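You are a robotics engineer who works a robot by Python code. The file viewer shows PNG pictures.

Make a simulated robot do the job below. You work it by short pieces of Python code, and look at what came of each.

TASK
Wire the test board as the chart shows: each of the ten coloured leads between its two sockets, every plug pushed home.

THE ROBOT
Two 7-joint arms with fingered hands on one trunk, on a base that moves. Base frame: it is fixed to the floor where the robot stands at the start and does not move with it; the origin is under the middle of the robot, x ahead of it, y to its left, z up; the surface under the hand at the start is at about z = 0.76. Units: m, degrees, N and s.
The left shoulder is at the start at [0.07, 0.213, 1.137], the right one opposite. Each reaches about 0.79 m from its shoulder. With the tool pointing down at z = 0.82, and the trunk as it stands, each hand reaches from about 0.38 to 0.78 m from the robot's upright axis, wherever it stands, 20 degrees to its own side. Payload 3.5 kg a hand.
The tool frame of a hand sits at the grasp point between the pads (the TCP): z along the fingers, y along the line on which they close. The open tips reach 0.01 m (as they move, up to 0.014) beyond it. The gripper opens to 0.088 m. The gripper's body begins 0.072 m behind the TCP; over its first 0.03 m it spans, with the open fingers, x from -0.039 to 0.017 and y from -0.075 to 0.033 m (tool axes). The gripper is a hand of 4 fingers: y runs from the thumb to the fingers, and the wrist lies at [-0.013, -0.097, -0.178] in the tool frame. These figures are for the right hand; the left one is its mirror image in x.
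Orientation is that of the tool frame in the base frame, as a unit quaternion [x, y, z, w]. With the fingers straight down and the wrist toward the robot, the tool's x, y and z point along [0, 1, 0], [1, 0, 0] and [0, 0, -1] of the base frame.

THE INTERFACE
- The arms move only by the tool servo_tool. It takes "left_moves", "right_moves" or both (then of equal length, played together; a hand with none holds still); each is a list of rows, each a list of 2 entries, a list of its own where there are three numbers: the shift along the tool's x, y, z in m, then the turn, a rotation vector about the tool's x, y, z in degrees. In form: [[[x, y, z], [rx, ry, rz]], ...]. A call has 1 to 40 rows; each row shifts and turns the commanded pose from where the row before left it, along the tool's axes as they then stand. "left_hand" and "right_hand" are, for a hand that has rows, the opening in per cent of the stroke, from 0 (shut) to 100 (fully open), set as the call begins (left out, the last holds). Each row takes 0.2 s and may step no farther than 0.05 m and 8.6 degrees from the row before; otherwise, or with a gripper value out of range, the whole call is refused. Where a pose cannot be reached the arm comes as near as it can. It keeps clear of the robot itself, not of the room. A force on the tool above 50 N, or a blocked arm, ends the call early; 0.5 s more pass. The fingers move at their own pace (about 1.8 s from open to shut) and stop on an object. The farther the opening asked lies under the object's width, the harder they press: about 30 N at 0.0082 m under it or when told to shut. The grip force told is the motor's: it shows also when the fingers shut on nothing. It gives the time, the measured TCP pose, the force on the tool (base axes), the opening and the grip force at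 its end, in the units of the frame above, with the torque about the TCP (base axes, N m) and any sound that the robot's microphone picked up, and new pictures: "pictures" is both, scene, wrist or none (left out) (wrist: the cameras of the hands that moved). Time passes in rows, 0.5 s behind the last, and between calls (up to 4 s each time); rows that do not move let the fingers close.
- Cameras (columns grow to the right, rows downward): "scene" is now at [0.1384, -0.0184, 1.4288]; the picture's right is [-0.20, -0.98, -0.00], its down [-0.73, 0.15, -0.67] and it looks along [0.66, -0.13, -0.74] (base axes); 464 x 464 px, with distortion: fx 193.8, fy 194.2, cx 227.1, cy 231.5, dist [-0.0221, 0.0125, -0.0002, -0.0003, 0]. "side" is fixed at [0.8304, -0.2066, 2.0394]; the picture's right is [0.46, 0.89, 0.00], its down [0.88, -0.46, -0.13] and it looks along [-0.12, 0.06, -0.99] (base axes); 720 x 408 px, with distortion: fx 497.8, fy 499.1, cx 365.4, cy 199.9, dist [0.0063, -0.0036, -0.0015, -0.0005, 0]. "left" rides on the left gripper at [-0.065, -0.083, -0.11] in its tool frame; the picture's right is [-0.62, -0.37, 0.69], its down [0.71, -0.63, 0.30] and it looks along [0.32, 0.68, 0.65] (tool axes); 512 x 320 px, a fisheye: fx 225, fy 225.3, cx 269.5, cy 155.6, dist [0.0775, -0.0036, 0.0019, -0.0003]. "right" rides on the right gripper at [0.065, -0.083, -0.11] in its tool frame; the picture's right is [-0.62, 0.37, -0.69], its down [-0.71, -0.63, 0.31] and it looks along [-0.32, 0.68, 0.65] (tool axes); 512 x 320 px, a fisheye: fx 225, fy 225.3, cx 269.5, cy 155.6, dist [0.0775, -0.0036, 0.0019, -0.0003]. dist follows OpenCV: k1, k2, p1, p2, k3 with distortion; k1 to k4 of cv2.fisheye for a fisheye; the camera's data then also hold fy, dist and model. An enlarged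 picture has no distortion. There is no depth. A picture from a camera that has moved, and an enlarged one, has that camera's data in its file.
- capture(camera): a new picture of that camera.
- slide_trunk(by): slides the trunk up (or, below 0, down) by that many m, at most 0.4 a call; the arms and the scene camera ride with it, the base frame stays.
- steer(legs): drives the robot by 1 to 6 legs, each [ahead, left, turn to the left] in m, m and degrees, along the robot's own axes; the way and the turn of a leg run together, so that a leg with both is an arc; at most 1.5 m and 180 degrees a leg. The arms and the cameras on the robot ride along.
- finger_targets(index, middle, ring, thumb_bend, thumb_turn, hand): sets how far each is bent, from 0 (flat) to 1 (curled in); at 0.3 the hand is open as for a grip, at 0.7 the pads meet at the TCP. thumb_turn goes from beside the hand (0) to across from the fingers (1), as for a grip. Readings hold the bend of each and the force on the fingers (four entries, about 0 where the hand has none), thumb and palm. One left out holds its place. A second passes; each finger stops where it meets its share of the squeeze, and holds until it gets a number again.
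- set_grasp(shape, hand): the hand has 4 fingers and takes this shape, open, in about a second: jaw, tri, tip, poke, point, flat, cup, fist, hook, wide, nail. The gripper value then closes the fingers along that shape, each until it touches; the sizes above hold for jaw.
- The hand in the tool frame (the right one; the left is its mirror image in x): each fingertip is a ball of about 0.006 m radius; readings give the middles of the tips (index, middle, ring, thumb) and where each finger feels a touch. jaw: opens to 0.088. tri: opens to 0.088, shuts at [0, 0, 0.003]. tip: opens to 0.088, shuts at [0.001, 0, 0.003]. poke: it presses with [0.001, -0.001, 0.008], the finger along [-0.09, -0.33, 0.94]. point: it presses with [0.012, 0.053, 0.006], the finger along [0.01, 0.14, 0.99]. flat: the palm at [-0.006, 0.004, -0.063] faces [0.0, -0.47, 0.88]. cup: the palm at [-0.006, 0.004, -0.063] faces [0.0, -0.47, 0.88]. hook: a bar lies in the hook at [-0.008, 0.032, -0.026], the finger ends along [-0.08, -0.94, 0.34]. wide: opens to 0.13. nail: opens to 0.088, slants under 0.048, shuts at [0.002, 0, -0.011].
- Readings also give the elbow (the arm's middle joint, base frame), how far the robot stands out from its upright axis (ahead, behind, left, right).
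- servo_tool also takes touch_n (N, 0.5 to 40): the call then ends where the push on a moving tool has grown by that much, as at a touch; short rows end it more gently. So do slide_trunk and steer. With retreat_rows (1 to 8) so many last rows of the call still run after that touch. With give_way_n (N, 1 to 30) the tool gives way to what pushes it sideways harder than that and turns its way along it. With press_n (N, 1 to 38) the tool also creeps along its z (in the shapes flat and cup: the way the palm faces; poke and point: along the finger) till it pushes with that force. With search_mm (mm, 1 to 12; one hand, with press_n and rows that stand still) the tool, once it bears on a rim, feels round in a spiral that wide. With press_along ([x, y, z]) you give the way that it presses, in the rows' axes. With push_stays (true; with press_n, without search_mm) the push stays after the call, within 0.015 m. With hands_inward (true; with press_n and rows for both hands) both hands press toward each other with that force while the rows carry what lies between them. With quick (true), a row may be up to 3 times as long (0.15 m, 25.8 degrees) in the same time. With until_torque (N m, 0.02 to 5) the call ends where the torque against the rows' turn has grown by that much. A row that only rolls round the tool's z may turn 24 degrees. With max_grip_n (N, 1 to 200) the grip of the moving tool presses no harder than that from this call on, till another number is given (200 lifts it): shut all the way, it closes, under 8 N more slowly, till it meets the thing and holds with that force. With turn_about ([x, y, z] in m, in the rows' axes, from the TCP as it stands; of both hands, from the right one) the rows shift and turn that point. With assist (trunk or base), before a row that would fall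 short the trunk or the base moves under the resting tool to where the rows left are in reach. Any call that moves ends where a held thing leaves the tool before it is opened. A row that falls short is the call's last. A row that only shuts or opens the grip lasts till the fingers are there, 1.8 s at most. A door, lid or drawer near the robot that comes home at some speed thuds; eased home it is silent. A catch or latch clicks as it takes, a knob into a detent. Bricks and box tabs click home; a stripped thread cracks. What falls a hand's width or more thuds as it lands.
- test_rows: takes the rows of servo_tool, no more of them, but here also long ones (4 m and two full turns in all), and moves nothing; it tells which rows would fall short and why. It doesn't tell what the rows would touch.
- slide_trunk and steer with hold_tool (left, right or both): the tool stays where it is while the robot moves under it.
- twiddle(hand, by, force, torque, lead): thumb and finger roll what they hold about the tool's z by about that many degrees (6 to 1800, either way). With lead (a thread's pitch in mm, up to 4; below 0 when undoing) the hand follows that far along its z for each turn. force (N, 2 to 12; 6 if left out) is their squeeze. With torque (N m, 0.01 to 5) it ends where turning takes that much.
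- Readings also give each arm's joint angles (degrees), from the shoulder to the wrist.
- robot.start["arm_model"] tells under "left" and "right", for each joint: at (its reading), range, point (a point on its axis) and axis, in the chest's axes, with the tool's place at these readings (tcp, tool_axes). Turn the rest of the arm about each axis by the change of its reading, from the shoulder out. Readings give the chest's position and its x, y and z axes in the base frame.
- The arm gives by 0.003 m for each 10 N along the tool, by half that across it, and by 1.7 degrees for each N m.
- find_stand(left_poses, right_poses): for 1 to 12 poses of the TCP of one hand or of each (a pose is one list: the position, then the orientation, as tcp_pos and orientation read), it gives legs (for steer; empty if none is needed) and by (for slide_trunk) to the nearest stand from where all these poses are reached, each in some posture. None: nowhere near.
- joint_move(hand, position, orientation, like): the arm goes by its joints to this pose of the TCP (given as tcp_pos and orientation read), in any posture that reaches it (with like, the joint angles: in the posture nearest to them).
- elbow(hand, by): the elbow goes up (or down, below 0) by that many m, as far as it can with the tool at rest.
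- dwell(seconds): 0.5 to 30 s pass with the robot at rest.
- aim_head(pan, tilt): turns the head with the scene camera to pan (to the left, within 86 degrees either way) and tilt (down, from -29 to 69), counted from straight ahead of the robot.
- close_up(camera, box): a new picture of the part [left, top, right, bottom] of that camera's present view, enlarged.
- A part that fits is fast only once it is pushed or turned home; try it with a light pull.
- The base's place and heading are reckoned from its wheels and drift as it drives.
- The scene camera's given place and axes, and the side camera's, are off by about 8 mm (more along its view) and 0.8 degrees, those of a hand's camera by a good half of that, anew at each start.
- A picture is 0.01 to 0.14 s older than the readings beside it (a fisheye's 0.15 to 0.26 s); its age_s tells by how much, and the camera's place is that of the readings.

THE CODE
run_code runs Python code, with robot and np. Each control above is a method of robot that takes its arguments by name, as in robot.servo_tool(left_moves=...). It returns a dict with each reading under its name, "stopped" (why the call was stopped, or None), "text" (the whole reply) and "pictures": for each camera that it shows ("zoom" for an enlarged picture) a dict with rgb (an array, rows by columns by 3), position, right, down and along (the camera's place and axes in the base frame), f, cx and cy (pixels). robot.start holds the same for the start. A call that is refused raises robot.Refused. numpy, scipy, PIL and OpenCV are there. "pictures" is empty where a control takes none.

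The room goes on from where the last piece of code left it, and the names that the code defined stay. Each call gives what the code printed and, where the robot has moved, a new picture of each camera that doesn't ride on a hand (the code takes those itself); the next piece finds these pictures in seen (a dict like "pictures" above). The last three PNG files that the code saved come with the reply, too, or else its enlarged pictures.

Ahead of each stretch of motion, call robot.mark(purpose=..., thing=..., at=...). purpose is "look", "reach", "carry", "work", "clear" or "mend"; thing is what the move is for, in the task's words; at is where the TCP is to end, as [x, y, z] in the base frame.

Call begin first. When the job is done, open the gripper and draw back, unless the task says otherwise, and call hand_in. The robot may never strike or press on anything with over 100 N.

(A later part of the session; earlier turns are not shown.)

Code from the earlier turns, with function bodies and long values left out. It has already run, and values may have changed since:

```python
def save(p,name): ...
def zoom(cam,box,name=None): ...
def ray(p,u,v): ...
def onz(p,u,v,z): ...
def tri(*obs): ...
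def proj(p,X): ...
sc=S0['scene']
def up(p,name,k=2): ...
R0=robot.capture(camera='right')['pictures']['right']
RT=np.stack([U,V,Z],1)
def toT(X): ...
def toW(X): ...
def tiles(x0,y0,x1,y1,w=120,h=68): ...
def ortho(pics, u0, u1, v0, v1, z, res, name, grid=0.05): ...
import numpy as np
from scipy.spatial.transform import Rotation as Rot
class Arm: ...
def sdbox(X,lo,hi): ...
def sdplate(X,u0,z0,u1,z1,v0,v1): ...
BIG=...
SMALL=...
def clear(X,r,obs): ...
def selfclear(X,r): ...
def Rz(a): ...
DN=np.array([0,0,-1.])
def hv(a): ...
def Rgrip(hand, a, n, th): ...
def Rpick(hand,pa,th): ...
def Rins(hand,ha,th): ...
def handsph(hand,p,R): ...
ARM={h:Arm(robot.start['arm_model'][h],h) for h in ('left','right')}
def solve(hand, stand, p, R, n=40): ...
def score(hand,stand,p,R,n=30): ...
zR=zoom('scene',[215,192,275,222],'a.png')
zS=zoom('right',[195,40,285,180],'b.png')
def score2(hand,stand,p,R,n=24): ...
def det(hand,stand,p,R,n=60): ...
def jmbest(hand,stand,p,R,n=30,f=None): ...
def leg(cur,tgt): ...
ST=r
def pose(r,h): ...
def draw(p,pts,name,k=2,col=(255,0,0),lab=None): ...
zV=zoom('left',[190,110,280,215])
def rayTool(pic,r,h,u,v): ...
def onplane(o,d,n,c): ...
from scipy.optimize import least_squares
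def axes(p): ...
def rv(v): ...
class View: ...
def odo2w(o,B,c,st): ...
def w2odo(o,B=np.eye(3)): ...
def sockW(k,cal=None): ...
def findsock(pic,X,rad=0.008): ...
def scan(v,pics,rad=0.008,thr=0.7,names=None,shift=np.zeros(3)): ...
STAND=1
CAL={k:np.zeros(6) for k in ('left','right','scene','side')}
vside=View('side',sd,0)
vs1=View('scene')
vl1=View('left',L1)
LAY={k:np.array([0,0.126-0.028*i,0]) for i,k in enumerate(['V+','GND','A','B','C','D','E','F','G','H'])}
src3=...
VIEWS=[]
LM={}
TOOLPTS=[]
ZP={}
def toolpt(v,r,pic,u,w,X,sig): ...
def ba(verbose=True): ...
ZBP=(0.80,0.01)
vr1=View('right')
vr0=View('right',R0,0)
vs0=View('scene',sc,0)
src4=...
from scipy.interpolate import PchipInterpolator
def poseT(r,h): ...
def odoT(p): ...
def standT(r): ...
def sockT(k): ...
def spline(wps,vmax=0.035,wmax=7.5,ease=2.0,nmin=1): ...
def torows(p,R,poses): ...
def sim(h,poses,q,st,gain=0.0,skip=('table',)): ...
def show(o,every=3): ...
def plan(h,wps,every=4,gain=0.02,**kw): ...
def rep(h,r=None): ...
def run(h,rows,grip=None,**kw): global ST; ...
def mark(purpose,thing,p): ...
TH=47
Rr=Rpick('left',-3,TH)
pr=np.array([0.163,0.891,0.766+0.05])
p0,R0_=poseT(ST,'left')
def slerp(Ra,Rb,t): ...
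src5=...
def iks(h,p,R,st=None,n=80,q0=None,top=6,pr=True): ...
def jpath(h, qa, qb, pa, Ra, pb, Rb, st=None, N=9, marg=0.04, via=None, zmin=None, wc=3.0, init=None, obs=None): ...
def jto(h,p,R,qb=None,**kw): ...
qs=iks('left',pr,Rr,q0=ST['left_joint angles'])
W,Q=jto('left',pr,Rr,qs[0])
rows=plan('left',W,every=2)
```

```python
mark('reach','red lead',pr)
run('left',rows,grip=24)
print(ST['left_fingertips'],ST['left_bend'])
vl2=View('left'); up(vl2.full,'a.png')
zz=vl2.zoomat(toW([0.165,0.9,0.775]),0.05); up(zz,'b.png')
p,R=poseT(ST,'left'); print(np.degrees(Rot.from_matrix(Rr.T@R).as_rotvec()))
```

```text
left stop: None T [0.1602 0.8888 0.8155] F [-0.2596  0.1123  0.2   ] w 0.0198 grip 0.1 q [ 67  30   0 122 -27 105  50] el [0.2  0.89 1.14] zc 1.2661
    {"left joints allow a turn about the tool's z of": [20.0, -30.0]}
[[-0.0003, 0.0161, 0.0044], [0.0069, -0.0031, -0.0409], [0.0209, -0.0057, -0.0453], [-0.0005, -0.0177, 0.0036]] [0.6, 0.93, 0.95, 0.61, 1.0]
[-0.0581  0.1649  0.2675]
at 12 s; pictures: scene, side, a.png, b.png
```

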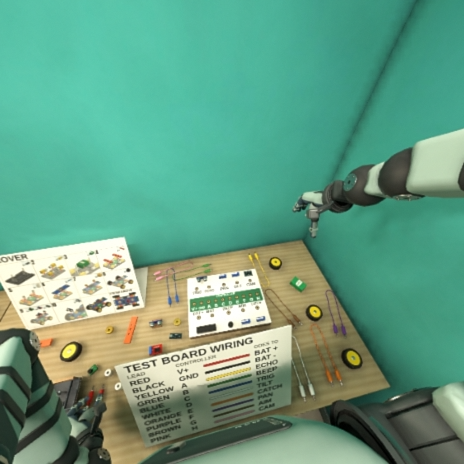

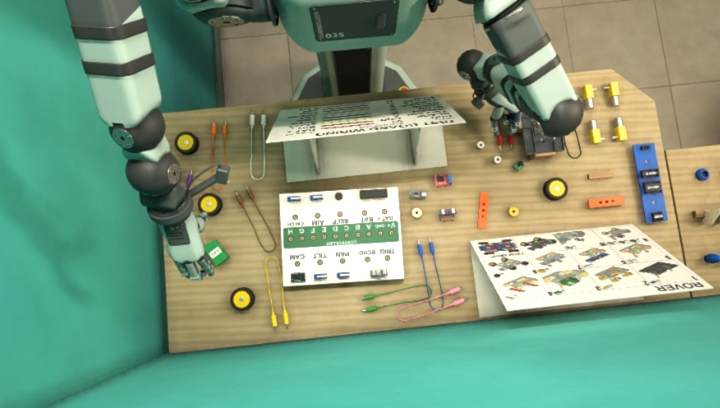

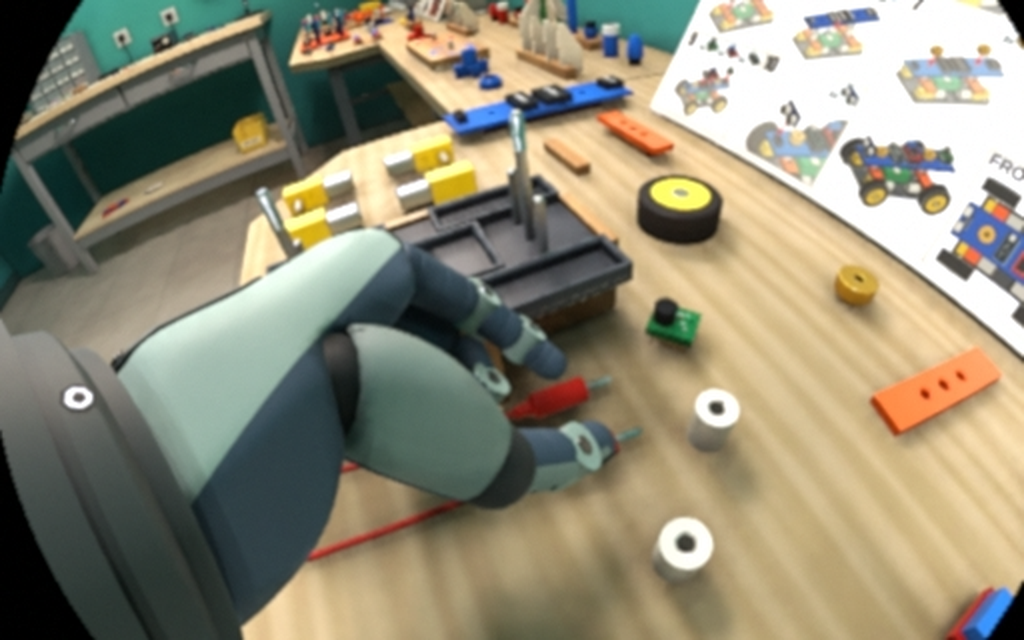

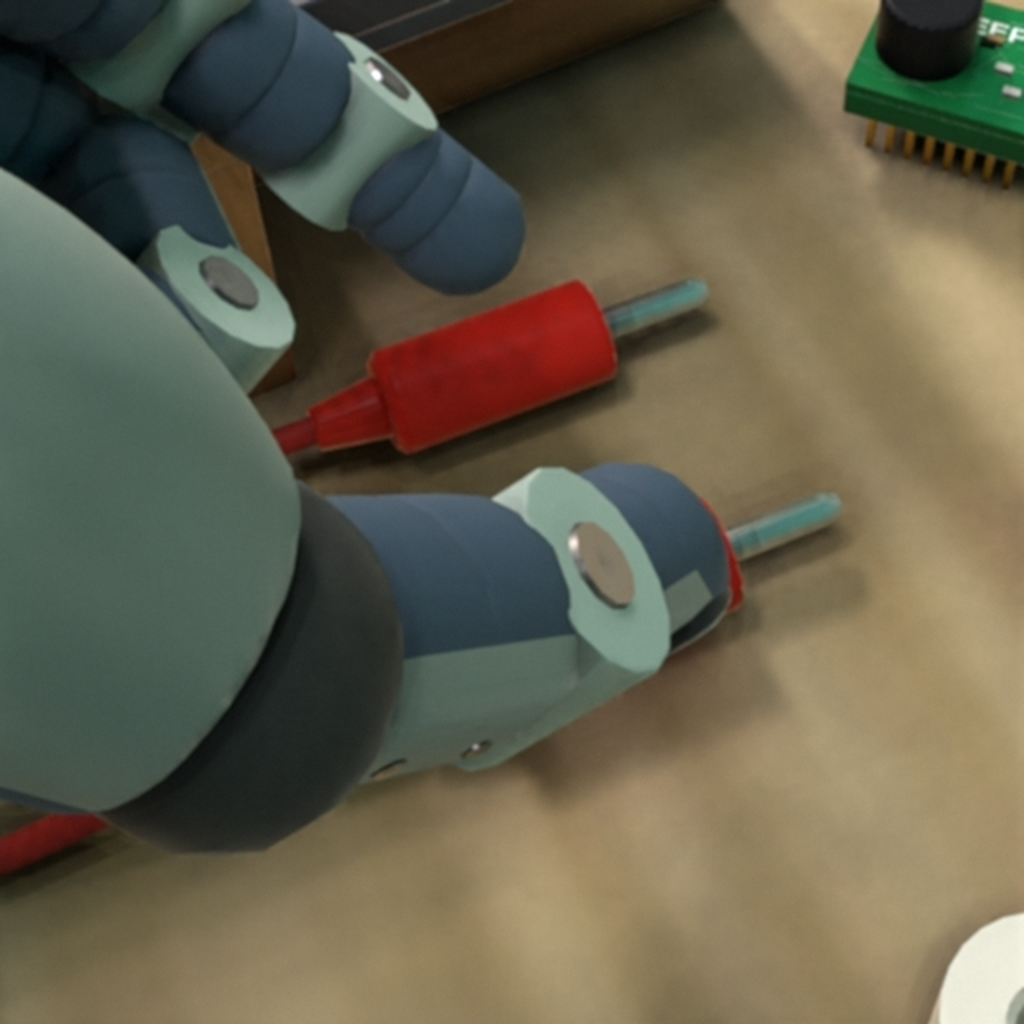

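```python
ZT=0.760
def pt(v,pic,u,w,z,k=2): return toT(onz(v.fix(pic),(u+0.5)/k-0.5,(w+0.5)/k-0.5,z))
for nm,(u,w) in dict(tip2=(708,289),face2=(601,328),rear2=(388,402),boot2=(313,428),tip1=(841,504),face1=(722,551),cord1=(50,841)).items(): print(nm,pt(vl2,zz,u,w,ZT+0.006))
o,d=ray(zz,495/2,365/2); print('dia',np.linalg.norm(ray(zz,478/2,315/2)[1]-ray(zz,513/2,415/2)[1])*(0.766-o[2])/d[2])
zs=zoom('side',[485,110,530,160]); p,R=poseT(ST,'left')
tips=toW(p+np.array(ST['left_fingertips'])@R.T)
draw(vside.fix(zs),np.vstack([tips,toW(pt(vl2,zz,708,289,0.766)),toW(pt(vl2,zz,841,504,0.766))]),'a.png')
draw(vl2.fix(zz),tips,'b.png')
```

```text
tip2 [0.1997 0.9166 0.766 ]
face2 [0.1859 0.9177 0.766 ]
rear2 [0.1596 0.9202 0.766 ]
boot2 [0.1506 0.921  0.766 ]
tip1 [0.1973 0.8858 0.766 ]
face1 [0.1833 0.8869 0.766 ]
cord1 [0.1103 0.8902 0.766 ]
dia 0.011978630788776182
at 12 s; pictures: a.png, b.png
```

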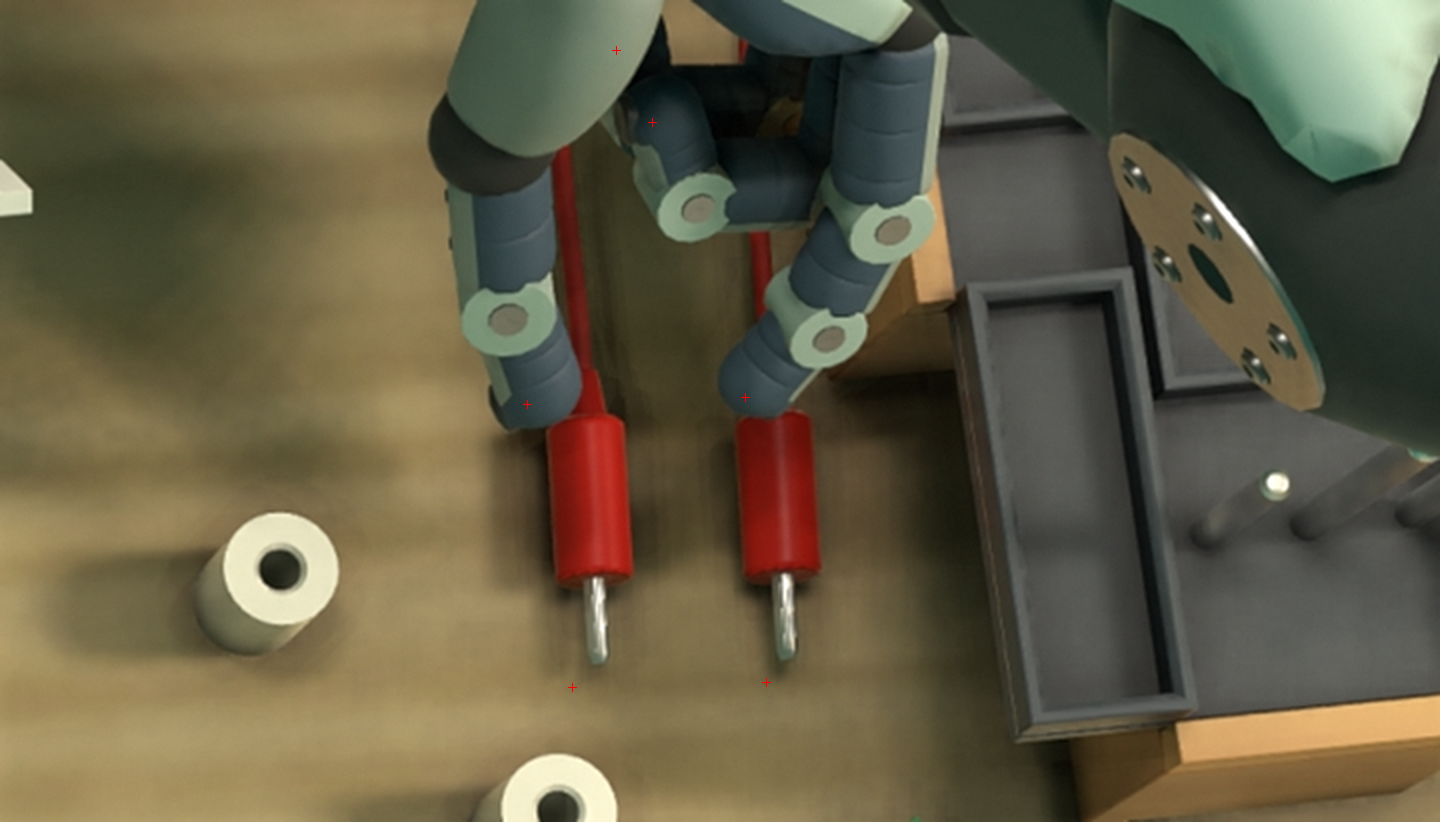

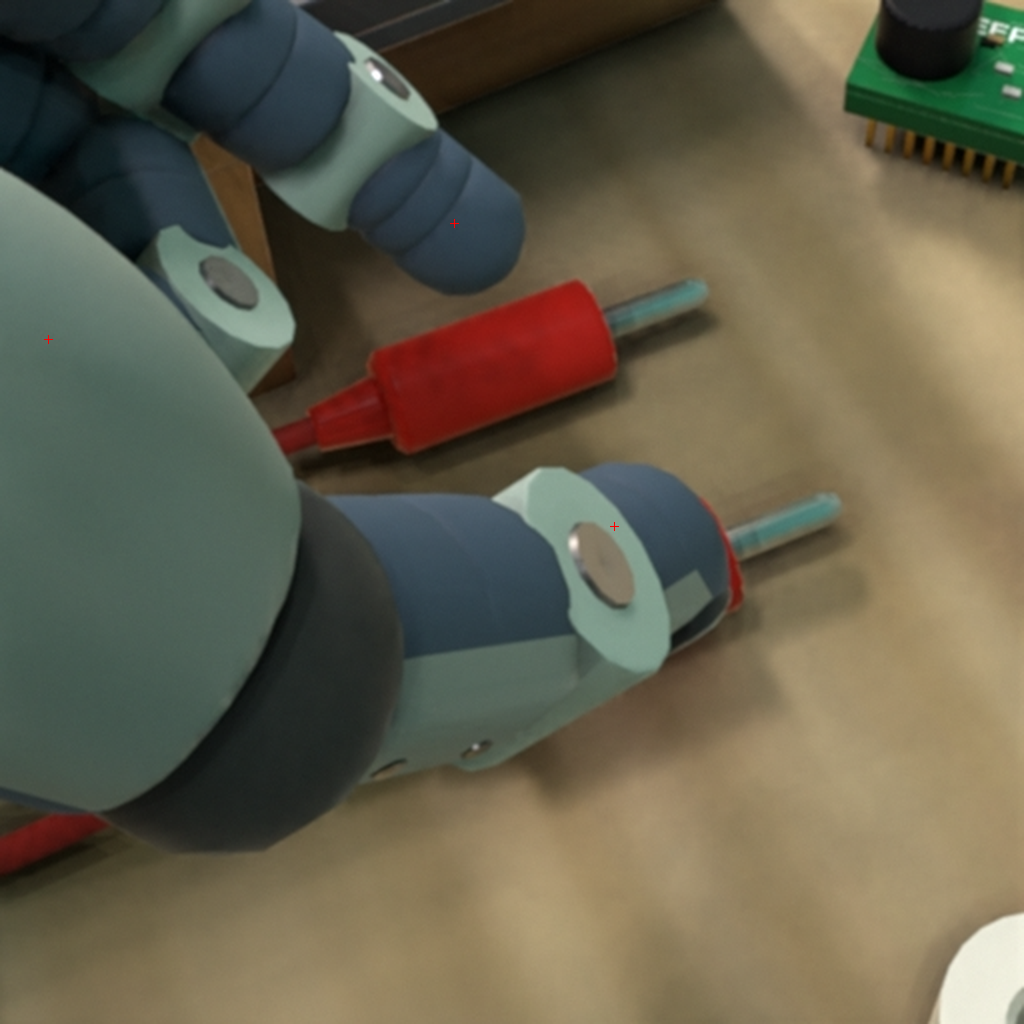

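```python
PINCH=np.array([0,-0.0003,0.004])
def tcp_for(pinch,R): return np.array(pinch)-R@PINCH
Rr=Rpick('left',-3.5,TH); g=np.array([0.168,0.8880,0.766])
mark('reach','red lead',tcp_for(g,Rr))
rows=plan('left',[(tcp_for(g+[0,0,0.025],Rr),Rr),(tcp_for(g+[0,0,0.007],Rr),Rr)],every=0,vmax=0.015,ease=1.5)
run('left',rows)
zz=View('left'); z_=zz.zoomat(toW(g),0.04); up(z_,'a.png')
p,R=poseT(ST,'left'); print(p+R@PINCH)
for nm in ('left_fingertips','left_finger forces'): print(ST[nm])
zs=zoom('side',[485,110,530,160]); up(zs,'b.png')
```

```text
left stop: None T [0.1662 0.8911 0.7785] F [ 0.0368 -0.093  -0.2   ] w 0.0198 grip 0.0 q [ 61  32   6 112 -28 101  46] el [0.19 0.9  1.12] zc 1.2661
    {"left joints allow a turn about the tool's z of": [30.0, -30.0]}
[0.1689 0.8906 0.7756]
[[-0.0003, 0.0161, 0.0044], [0.0069, -0.0031, -0.0409], [0.0209, -0.0057, -0.0453], [-0.0005, -0.0177, 0.0036]]
[0.1, 0.0, 0.0, 0.0, 0.0, 0.2]
at 13 s; pictures: scene, side, a.png, b.png
```

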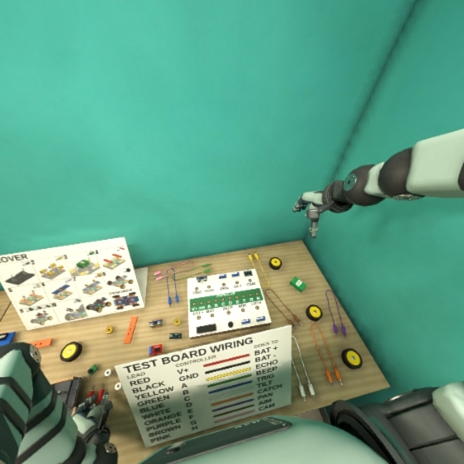

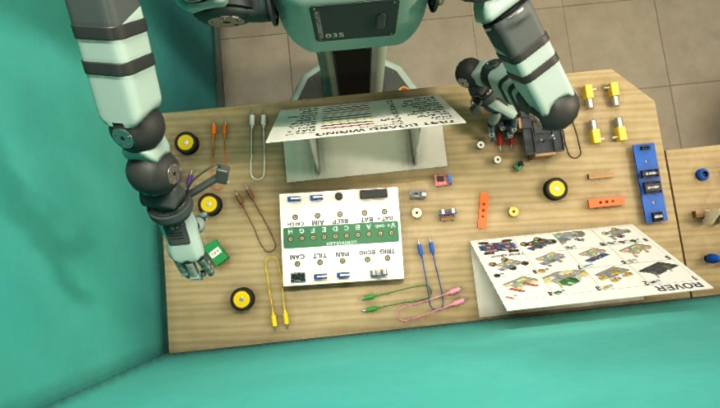

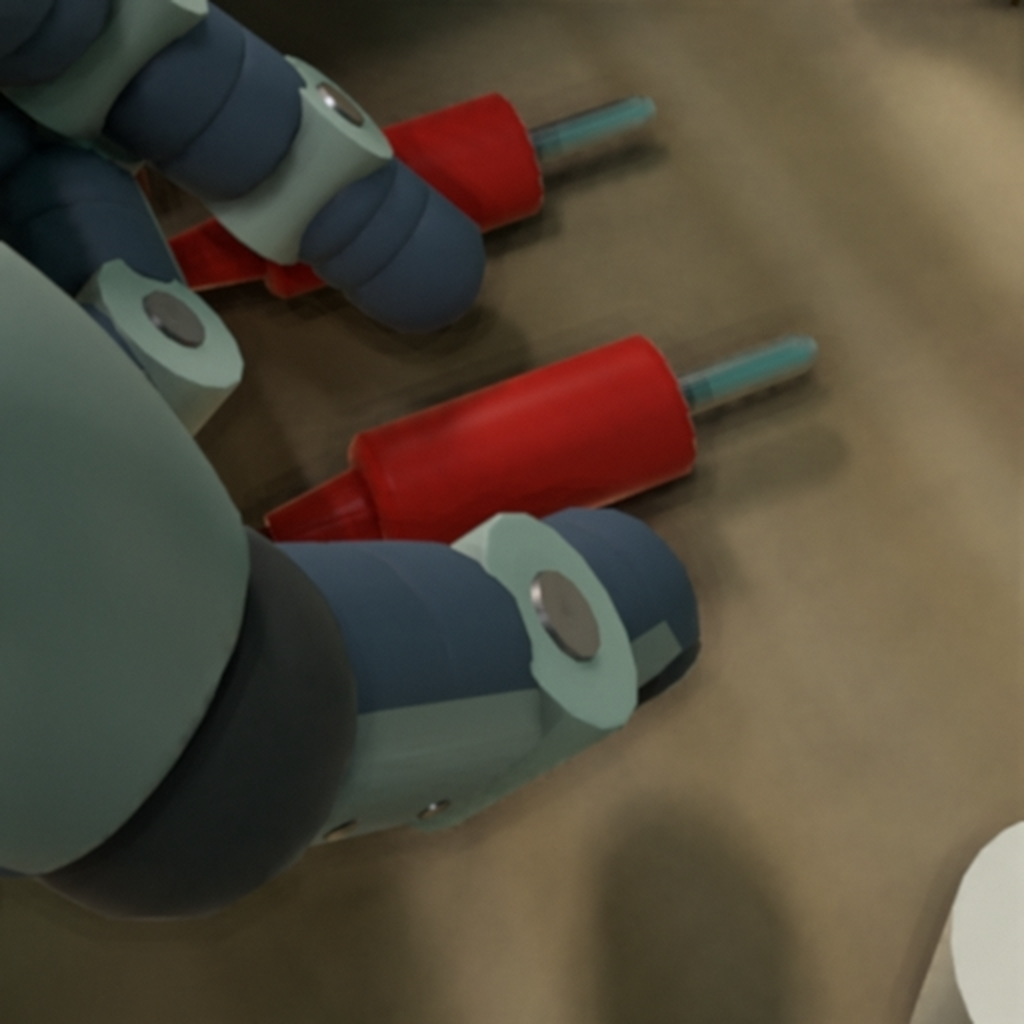

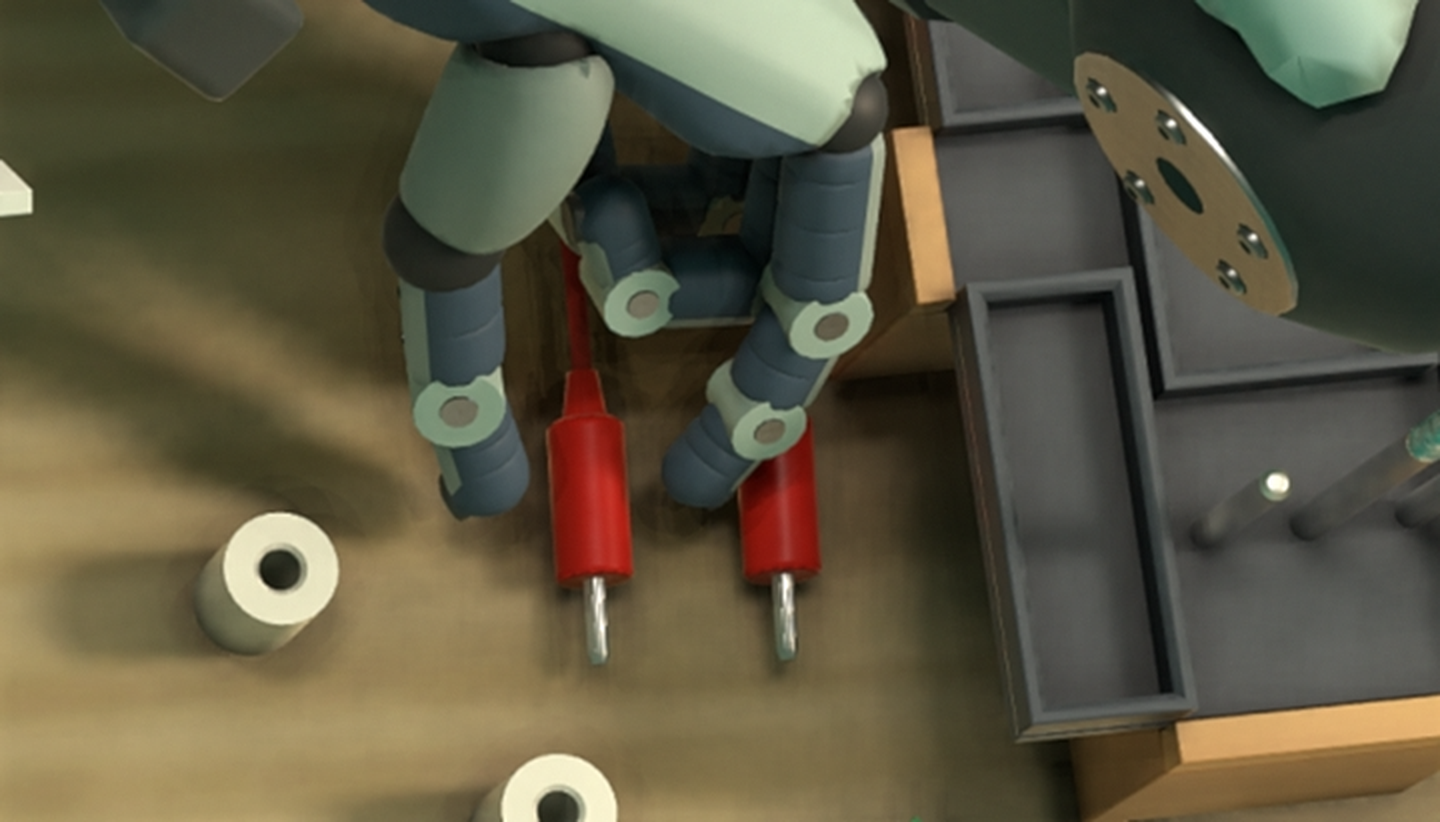

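```python
vl3=zz
for nm,(u,w) in dict(tip2=(655,107),tip1=(818,347),face1=(674,400),rear1=(370,504),boot1=(268,533)).items(): print(nm,pt(vl3,z_,u,w,ZT+0.006))
def T2(v,pic,u,w,k=2): return (v.fix(pic),(u+0.5)/k-0.5,(w+0.5)/k-0.5)
zz2=vl2.z[0]
print('tri',toT(tri(T2(vl2,zz2,841,504),T2(vl3,z_,818,347))[0]))
# pins of the index DIP as seen by side camera at both poses
for (u,w),hgt in (((828,338),0.8155-0.003+0.016),((768,430),0.7785-0.003+0.016)): print(pt(vside,zs,u,w,hgt))
# FK from joint readings
def fkT(r,h):
    st=standT(r); a=ARM[h]; p,R,_,_=a.fk(np.radians(r[h+'_joint angles'])); Rs=Rz(st[2]); return p[0]@Rs.T+np.array([st[0],st[1],st[3]]),Rs@R[0]
print(fkT(ST,'left')[0],poseT(ST,'left')[0],standT(ST)); print(ST['text'])
```

```text
tip2 [0.2009 0.9184 0.766 ]
tip1 [0.1985 0.8873 0.766 ]
face1 [0.1848 0.8883 0.766 ]
rear1 [0.1574 0.8911 0.766 ]
boot1 [0.1488 0.8925 0.766 ]
tri [0.1919 0.8797 0.7796]
[0.1602 0.9134 0.8285]
[0.1649 0.9144 0.7915]
[0.1662 0.889  0.779 ] [0.1662 0.8911 0.7785] (np.float64(-0.08046335883506829), np.float64(0.5286663985264629), np.float64(-0.2474998587297722), 1.2661)
time_s: 13.3
left_tcp_pos: [0.7001, 0.258, 0.7785]
left_orientation: [0.196, 0.909, -0.082, 0.359]
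left_contact_force: [0.0, -0.1, -0.2]
left_torque: [-0.01, 0.01, -0.01]
left_grip_width: 0.0198
left_finger_force: 0.0
left_shape: tip
left_bend: [0.6, 0.93, 0.95, 0.61, 1.0]
left_finger forces: [0.1, 0.0, 0.0, 0.0, 0.0, 0.2]
left_fingertips: [[-0.0003, 0.0161, 0.0044], [0.0069, -0.0031, -0.0409], [0.0209, -0.0057, -0.0453], [-0.0005, -0.0177, 0.0036]]
left_joint angles: [60.6, 32.1, 6.0, 112.2, -27.7, 100.8, 46.2]
left_elbow: [0.7275, 0.2535, 1.1191]
right_tcp_pos: [0.6715, -0.435, 1.1704]
right_orientation: [0.828, 0.561, 0.0, -0.001]
right_contact_force: [-0.1, 0.1, -0.1]
right_torque: [-0.05, 0.02, 0.0]
right_grip_width: 0.0876
right_finger_force: 0.0
right_shape: jaw
right_bend: [0.3, 0.3, 0.3, 0.3, 0.97]
right_finger forces: [0.0, 0.0, 0.1, 0.0, 0.0, 0.1]
right_fingertips: [[0.0052, 0.049, 0.0021], [-0.0097, 0.0496, 0.0021], [-0.0236, 0.0494, 0.0002], [0.0001, -0.0499, 0.0009]]
right_joint angles: [168.6, 14.0, -10.8, 122.6, 1.0, -7.5, -17.7]
right_elbow: [0.3707, -0.3124, 1.5398]
left joints allow a turn about the tool's z of: [30.0, -30.0]
trunk travel left (down, up): [-0.83, 0.01]
robot x, y, heading: [0.338, 0.0109, -21.7]
stands out: [0.543, 0.265, 0.438, 0.351]
chest position: [0.3387, 0.0135, 1.2661]
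chest axes: [[0.9288, -0.3706, -0.0022], [0.3706, 0.9288, -0.0002], [0.0021, -0.0006, 1.0]]
head pan, tilt: [-11.6, 47.8]
at 13 s; pictures: none, as the robot has not moved
```

```python
def rel(h,steps):
    p,R=poseT(ST,h); return [[[float(x) for x in R.T@np.array(s,float)],[0,0,0]] for s in steps]
run('left',rel('left',[[0.0005,-0.0005,-0.003]]+[[0,0,-0.0015]]*8),touch_n=3)
p,R=poseT(ST,'left'); print(p+R@PINCH,ST['left_finger forces'],ST['left_fingertips']); print(ST['text'][:400])
v=View('left'); z_=v.zoomat(toW(g),0.04); up(z_,'a.png')
```

```text
left stop: stopped in row 6 (left hand): the force on the tool changed by as much as was asked; the commanded pose now lies on the row's line, as far along as the tool got T [0.1667 0.8898 0.7705] F [ 0.5192 -0.2247  3.9   ] w 0.0197 grip 0.0 q [ 59  32   8 110 -28 100  45] el [0.18 0.9  1.11] zc 1.2661
    {'left_touch': [[0.0035, 0.0174, 0.0092], None, None, [0.0035, -0.0189, 0.0106]], "left joints allow a turn about the tool's z of": [30.0, -30.0], 'stopped in row 6 (left hand)': "the force on the tool changed by as much as was asked; the commanded pose now lies on the row's line, as far along as the tool got"}
[0.1694 0.8893 0.7676] [2.1, 0.1, 0.0, 0.0, 1.2, 0.0] [[0.001, 0.0168, 0.0046], [0.0069, -0.0031, -0.0409], [0.0209, -0.0057, -0.0453], [0.0, -0.0169, 0.0028]]
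time_s: 15.0
left_tcp_pos: [0.7001, 0.2566, 0.7705]
left_orientation: [0.197, 0.908, -0.081, 0.36]
left_contact_force: [0.4, -0.4, 3.9]
left_torque: [0.01, -0.04, 0.0]
left_grip_width: 0.0197
left_finger_force: 0.0
left_shape: tip
left_bend: [0.59, 0.93, 0.95, 0.61, 1.0]
left_finger forces: [2.1, 0.1, 0.0, 0.0, 1.2, 0.0]
left_fingertips: [[0.001, 0.0168, 0.0046], [0.0069, -0.0031, -0.0409], [0.020
at 15 s; pictures: scene, side, a.png
```

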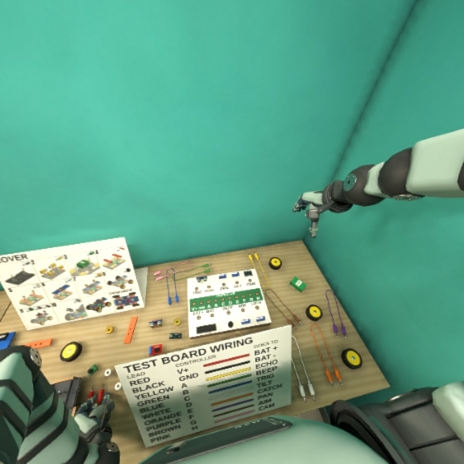

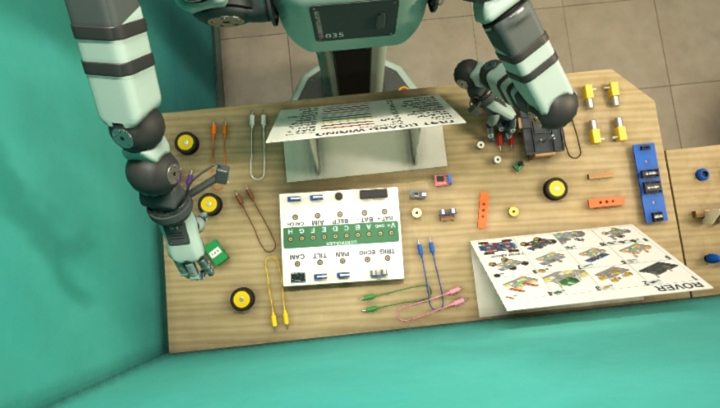

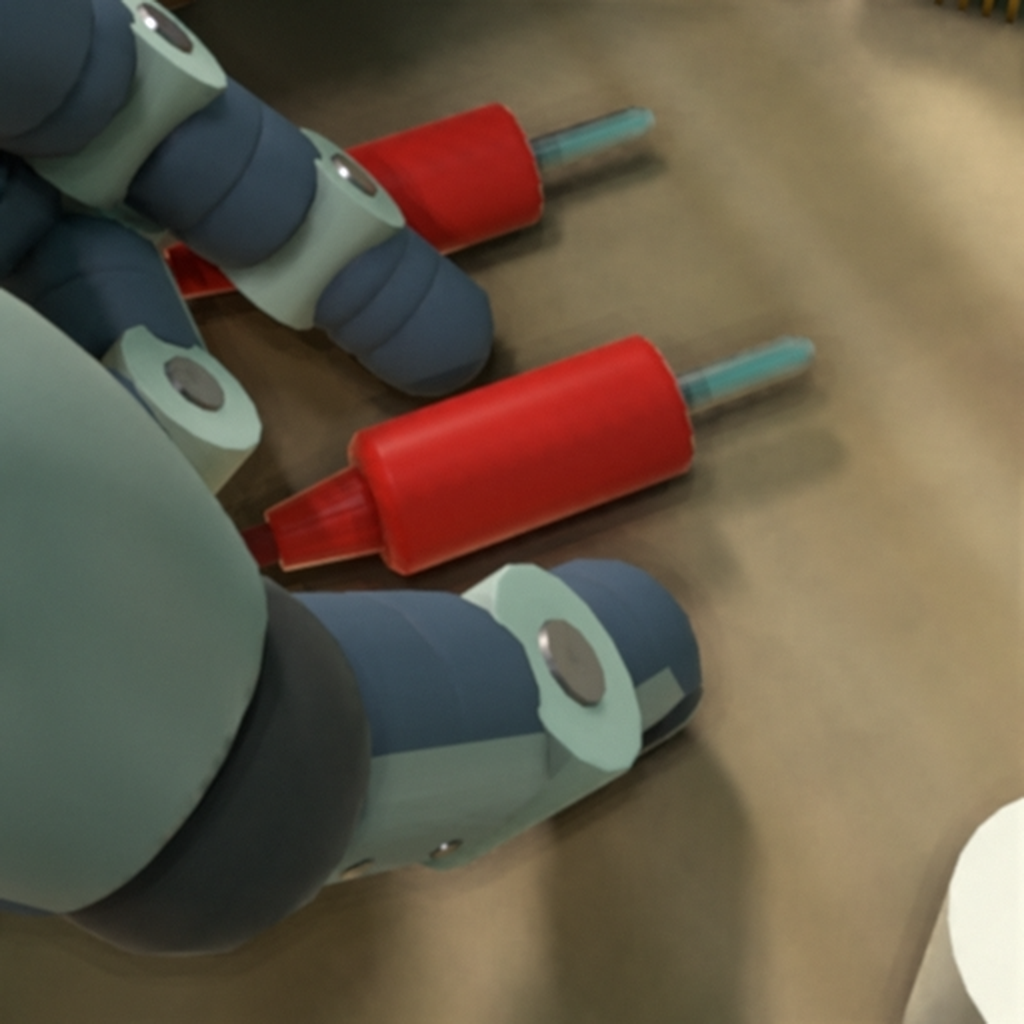

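```python
run('left',rel('left',[[0,0,0.0005],[0,0,0],[0,0,0],[0,0,0]]),grip=0)
print(ST['left_finger forces'],ST['left_fingertips'],ST['left_bend'])
v=View('left'); z_=v.zoomat(toW(g),0.04); up(z_,'a.png')
zs=zoom('side',[485,110,530,160]); up(zs,'b.png')
```

```text
left stop: None T [0.1656 0.89   0.7699] F [ 0.4998 -0.4474  0.6   ] w 0.0049 grip 13.5 q [ 59  32   7 110 -28 100  45] el [0.18 0.9  1.11] zc 1.266
    {'left_mean force': [-0.16, 0.26, 1.58], 'left_touch': [[-0.0001, 0.0054, 0.0041], None, None, [-0.0009, -0.0059, 0.0025]], 'right_mean force': [-0.04, 0.22, 0.16], "left joints allow a turn about the tool's z of": [30.0, -30.0]}
[13.9, 0.0, 0.1, 0.0, 14.4, 0.1] [[-0.0011, 0.0085, 0.0035], [0.0068, -0.003, -0.0442], [0.0204, -0.006, -0.0495], [-0.0014, -0.0088, 0.0023]] [0.67, 0.96, 0.97, 0.68, 1.0]
at 16 s; pictures: scene, side, a.png, b.png
```

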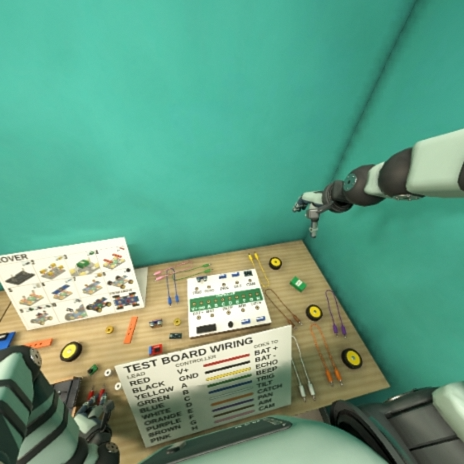

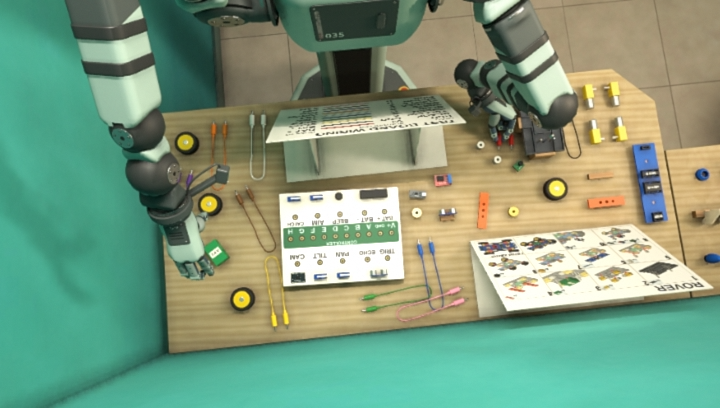

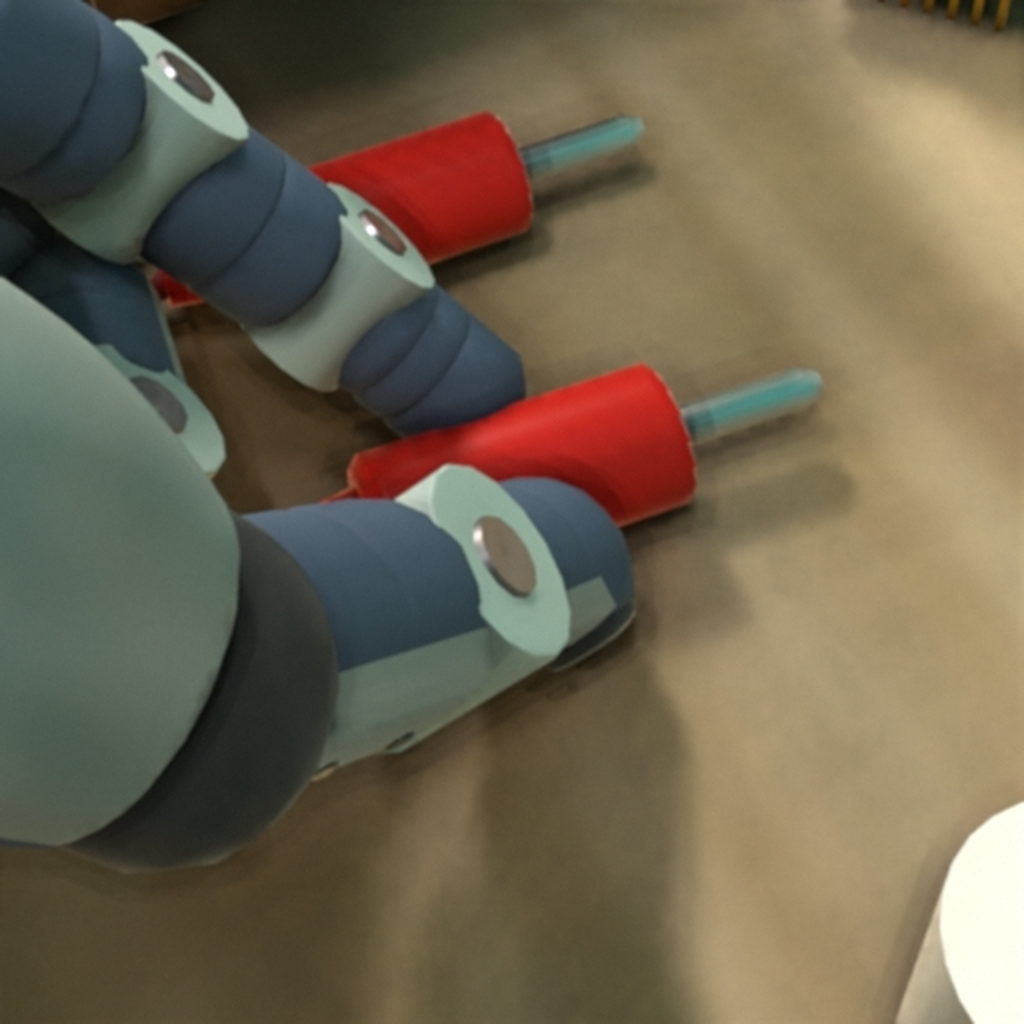

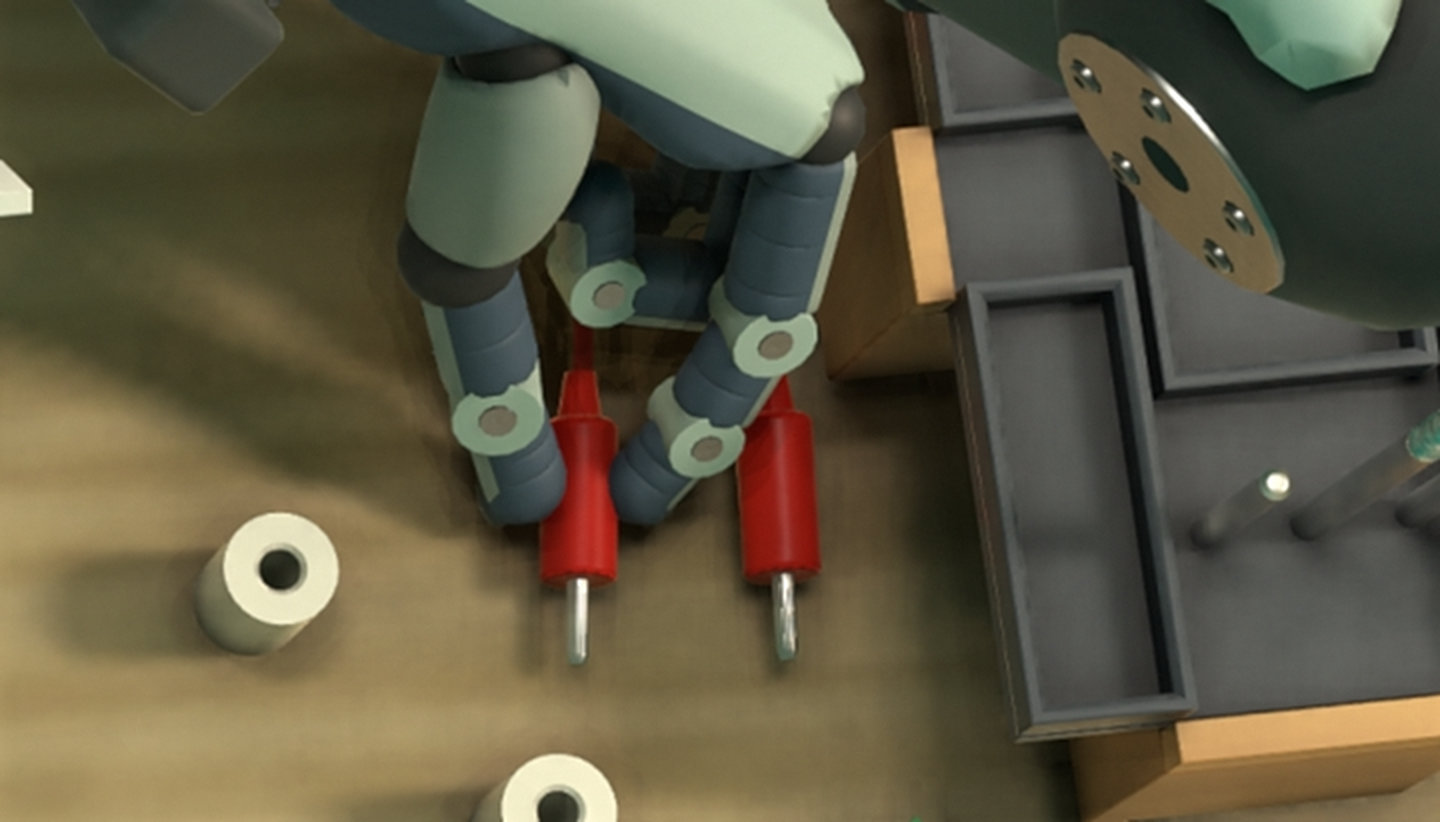

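```python
p0,Rp=poseT(ST,'left'); st=standT(ST)
for ha in (177,200,220,250,280):
    print(ha); iks('left',np.array([0.215,0.92,1.12]),Rins('left',ha,TH),top=3)
print('over board')
for ha in (240,270,300):
    print(ha); iks('left',np.array([0.345,0.44,1.10]),Rins('left',ha,TH),top=2); iks('left',sockT('V+')+[0,0,0.03],Rins('left',ha,TH),top=2)
```

```text
177
  ik [138  -4  -7 115  58 -47  30] jm 19 cl 0.232 chart self 0.02 [0.2  0.72 1.47]
  ik [136 -19 -23 117  31 -52  38] jm 4 cl 0.232 chart self -0.01 [0.2  0.65 1.45]
200
  ik [131   0 -14 102  63 -65  29] jm 21 cl 0.232 chart self 0.04 [0.23 0.75 1.44]
  ik [129 -13 -31 106  29 -70  46] jm 10 cl 0.232 chart self 0.02 [0.23 0.69 1.43]
  ik [124 -20 -45 107   0 -71  60] jm 3 cl 0.231 chart self 0.01 [0.23 0.66 1.41]
220
  ik [127  -4 -33  98  30 -84  53] jm 19 cl 0.232 wallB self 0.04 [0.24 0.74 1.43]
  ik [125   3 -22  93  67 -81  28] jm 17 cl 0.227 wallB self 0.06 [0.24 0.77 1.42]
  ik [115  -8 -65  93 -66 -81 118] jm 15 cl 0.224 chart self 0.05 [0.26 0.73 1.38]
250
  ik [134  15 -37  94  -6 -96 105] jm 19 cl 0.232 chart self 0.08 [0.2  0.83 1.45]
  ik [132  13 -33  93  21 -97  81] jm 18 cl 0.232 chart self 0.08 [0.21 0.82 1.44]
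  ik [134  20 -40  91 -41 -98 136] jm 17 cl 0.232 chart self 0.10 [0.2  0.86 1.44]
280
  ik [149  36 -27  95  26 -96 110] jm 19 cl 0.232 chart self 0.13 [0.13 0.93 1.45]
  ik [152  37 -33  96   0 -96 133] jm 18 cl 0.232 chart self 0.13 [0.11 0.93 1.45]
  ik [143  34 -23  92  53 -99  84] jm 16 cl 0.232 chart self 0.13 [0.15 0.92 1.44]
over board
240
  ik [ 106  -11   45   48   13 -103  160] jm 12 cl 0.112 wallB self 0.03 [0.27 0.66 1.32]
  ik [  99   -7   50   45  -25 -105 -162] jm 10 cl 0.112 wallB self 0.04 [0.28 0.68 1.29]
no IK
270
  ik [ 112    6   39   77  -33  -66 -146] jm 26 cl 0.160 wallB self 0.06 [0.27 0.75 1.36]
  ik [ 112   -1   27   70  -60  -62 -128] jm 22 cl 0.160 wallB self 0.05 [0.27 0.72 1.35]
  ik [ 71   4  40  31  21 -85 142] jm 27 cl 0.048 rover self 0.05 [0.26 0.74 1.15]
  ik [ 71   7  36  35  -6 -83 165] jm 7 cl 0.048 rover self 0.06 [0.26 0.76 1.15]
300
  ik [ 121   15   40  103  -19  -30 -144] jm 28 cl 0.228 chart self 0.08 [0.25 0.8  1.4 ]
  ik [ 130   -5   13   99  -56  -22 -128] jm 18 cl 0.232 chart self 0.03 [0.23 0.71 1.43]
  ik [ 58  28  94  60  53 -38 133] jm 31 cl 0.077 rover self 0.10 [0.22 0.86 1.12]
  ik [  79   10    7   58  -59  -35 -146] jm 25 cl 0.077 rover self 0.08 [0.27 0.79 1.18]
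at 16 s; pictures: none, as the robot has not moved
```

```python
pA=np.array([0.215,0.92,1.13]); RA=Rins('left',205,TH)
up1=(p0+[0,0,0.035],Rp)
o=sim('left',[up1],ST['left_joint angles'],st,0.02); q1=o[-1]['q']
qA=iks('left',pA,RA,q0=q1,top=1)[0]
W,Q=jpath('left',q1,qA,up1[0],Rp,pA,RA,via=[(3,np.array([0.19,0.905,0.92])),(6,np.array([0.21,0.92,1.04]))]); print(np.round(Q))
rows=plan('left',[up1]+W,every=2)
for hb in (280,300,320):
    print(hb); iks('left',np.array([0.345,0.44,1.10]),Rins('left',hb,TH),top=6,n=150)
```

```text
ik [131  -1 -18 100  62 -71  28] jm 22 cl 0.232 chart self 0.04 [0.23 0.74 1.44]
jpath cost 0.74 arm 0.055 hand 0.003 self 0.020 end q [129 -12 -33 104  28 -75  47]
[[ 66.  32.   2. 119. -25. 103.  50.]
 [ 89.  27. -13. 131. -18.  77.  51.]
 [107.  21. -24. 135. -12.  49.  52.]
 [122.  14. -30. 135.  -7.  22.  52.]
 [130.   8. -31. 131.  -2.  -1.  53.]
 [135.   2. -30. 127.   3. -20.  53.]
 [137.  -2. -29. 122.   8. -36.  52.]
 [136.  -6. -29. 116.  14. -50.  51.]
 [133.  -9. -30. 110.  21. -63.  49.]
 [129. -12. -33. 104.  28. -75.  47.]]
 0 [0.166 0.89  0.778] [ 61  33   7 112 -26 100  47] err 0.000 arm 0.045 chart hand 0.001 chassis self 0.12 el [0.19 0.9  1.12]
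 2 [0.172 0.887 0.819] [ 73  32  -2 124 -20  98  52] err 0.000 arm 0.063 chart hand 0.012 chassis self 0.11 el [0.22 0.9  1.17]
 4 [0.185 0.881 0.831] [ 87  28 -12 130 -16  80  53] err 0.000 arm 0.072 chart hand 0.025 chassis self 0.12 el [0.25 0.88 1.23]
 6 [0.193 0.888 0.856] [103  26 -19 134 -12  58  50] err 0.000 arm 0.086 chart hand 0.041 chassis self 0.12 el [0.25 0.88 1.3 ]
 8 [0.194 0.899 0.89 ] [118  22 -25 135  -4  35  51] err 0.000 arm 0.104 chart hand 0.043 chassis self 0.11 el [0.24 0.86 1.37]
10 [0.195 0.91  0.931] [128  15 -27 134   1  12  51] err 0.000 arm 0.137 chart hand 0.065 chassis self 0.09 el [0.22 0.83 1.42]
12 [0.202 0.917 0.976] [135  10 -27 129   7 -10  52] err 0.000 arm 0.175 chart hand 0.100 chassis self 0.07 el [0.21 0.8  1.45]
14 [0.208 0.92  1.022] [139   4 -25 124  14 -29  51] err 0.000 arm 0.211 chart hand 0.144 chassis self 0.05 el [0.2  0.78 1.47]
16 [0.211 0.923 1.063] [139   1 -23 117  23 -46  48] err 0.000 arm 0.232 chart hand 0.163 chart self 0.04 el [0.2  0.76 1.47]
18 [0.213 0.923 1.098] [136  -3 -23 110  33 -60  44] err 0.000 arm 0.232 chart hand 0.178 chart self 0.03 el [0.21 0.74 1.46]
20 [0.215 0.921 1.126] [131  -6 -25 103  43 -72  38] err 0.000 arm 0.232 chart hand 0.190 chart self 0.03 el [0.23 0.72 1.44]
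21 [0.215 0.92  1.13 ] [130  -7 -25 102  46 -73  37] err 0.000 arm 0.232 chart hand 0.192 chart self 0.03 el [0.23 0.72 1.44]
22 rows: every row is in reach
280
  ik [ 117    8   35   86  -33  -54 -144] jm 28 cl 0.183 wallB self 0.06 [0.26 0.76 1.38]
  ik [ 119   -4   16   79  -64  -45 -126] jm 19 cl 0.183 wallB self 0.04 [0.26 0.71 1.39]
  ik [ 86  15 103  78  69 -43 158] jm 14 cl 0.166 chart self 0.08 [0.28 0.79 1.25]
  ik [ 112   14   51   88   -6  -56 -159] jm 13 cl 0.183 wallB self 0.08 [0.26 0.79 1.36]
300
  ik [ 123   12   35  103  -26  -29 -141] jm 31 cl 0.230 chart self 0.07 [0.24 0.79 1.41]
  ik [ 114   22   54  103   -1  -31 -152] jm 20 cl 0.222 chart self 0.09 [0.25 0.83 1.36]
  ik [ 129   -3   15  100  -52  -23 -129] jm 20 cl 0.232 chart self 0.03 [0.23 0.72 1.43]
  ik [  99   28   77  103   25  -29 -163] jm 9 cl 0.201 chart self 0.11 [0.26 0.85 1.31]
  ik [ 130  -19   -3   95  -76  -13 -120] jm 4 cl 0.228 wallB self -0.00 [0.22 0.65 1.42]
320
  ik [ 112   27   61  116    7   -5 -142] jm 28 cl 0.204 chart self 0.10 [0.25 0.85 1.36]
  ik [ 131    8   29  115  -28   -3 -129] jm 29 cl 0.204 chart self 0.05 [0.22 0.77 1.44]
  ik [  96   31   83  115   27   -3 -149] jm 23 cl 0.197 chart self 0.11 [0.25 0.87 1.29]
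  ik [  68   26  121  113   60    5 -160] jm 12 cl 0.120 chart self 0.10 [0.25 0.85 1.18]
  ik [ 138   -9   12  114  -51    2 -121] jm 14 cl 0.204 chart self 0.01 [0.2  0.69 1.46]
at 16 s; pictures: scene, side
```

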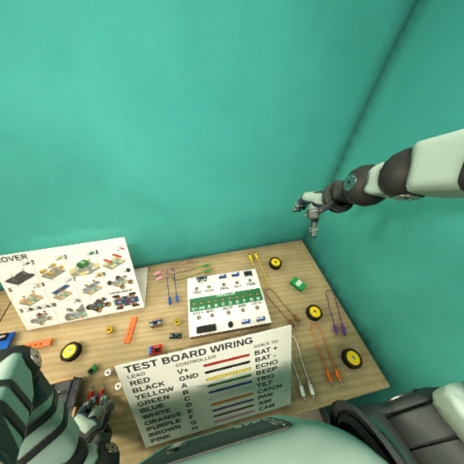

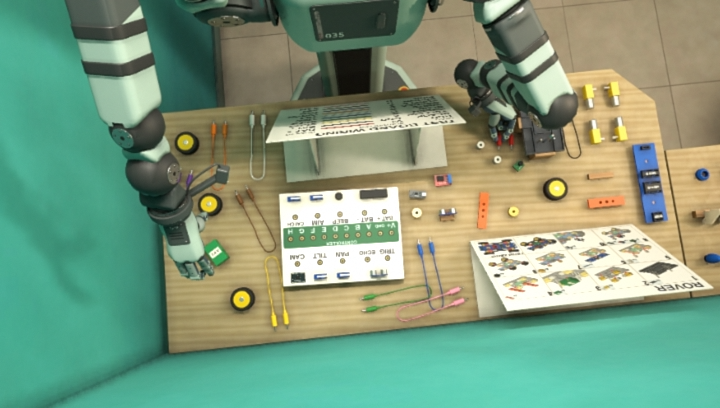

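```python
def Rmid(h,pa,ph,th=None):
    c,s=np.cos(np.radians(ph)),np.sin(np.radians(ph)); return Rgrip(h,c*hv(pa)+s*DN,c*DN-s*hv(pa),th or TH)
pA=np.array([0.22,0.92,1.13])
for pa in (-3,-45,-90,-135,-180):
    print(pa,[jmbest('left',st,pA,Rmid('left',pa,ph)) for ph in (0,20,40,60,90)])
pB=np.array([0.345,0.44,1.12])
for pa in (-135,-180,-210,-240):
    print('B',pa,[jmbest('left',st,pB,Rmid('left',pa,ph)) for ph in (0,20,40,60,90)])
```

```text
-3 [-1, -1, -1, 10, 17]
-45 [-1, -1, -1, -1, 3]
-90 [24, 12, -1, -1, -1]
-135 [10, 7, 13, 5, -1]
-180 [19, 17, 17, 14, 5]
B -135 [41, 36, 34, 20, -1]
B -180 [26, 32, 24, 34, 18]
B -210 [-1, 14, 27, 39, 23]
B -240 [-1, -1, 11, 27, 29]
at 16 s; pictures: none, as the robot has not moved
```

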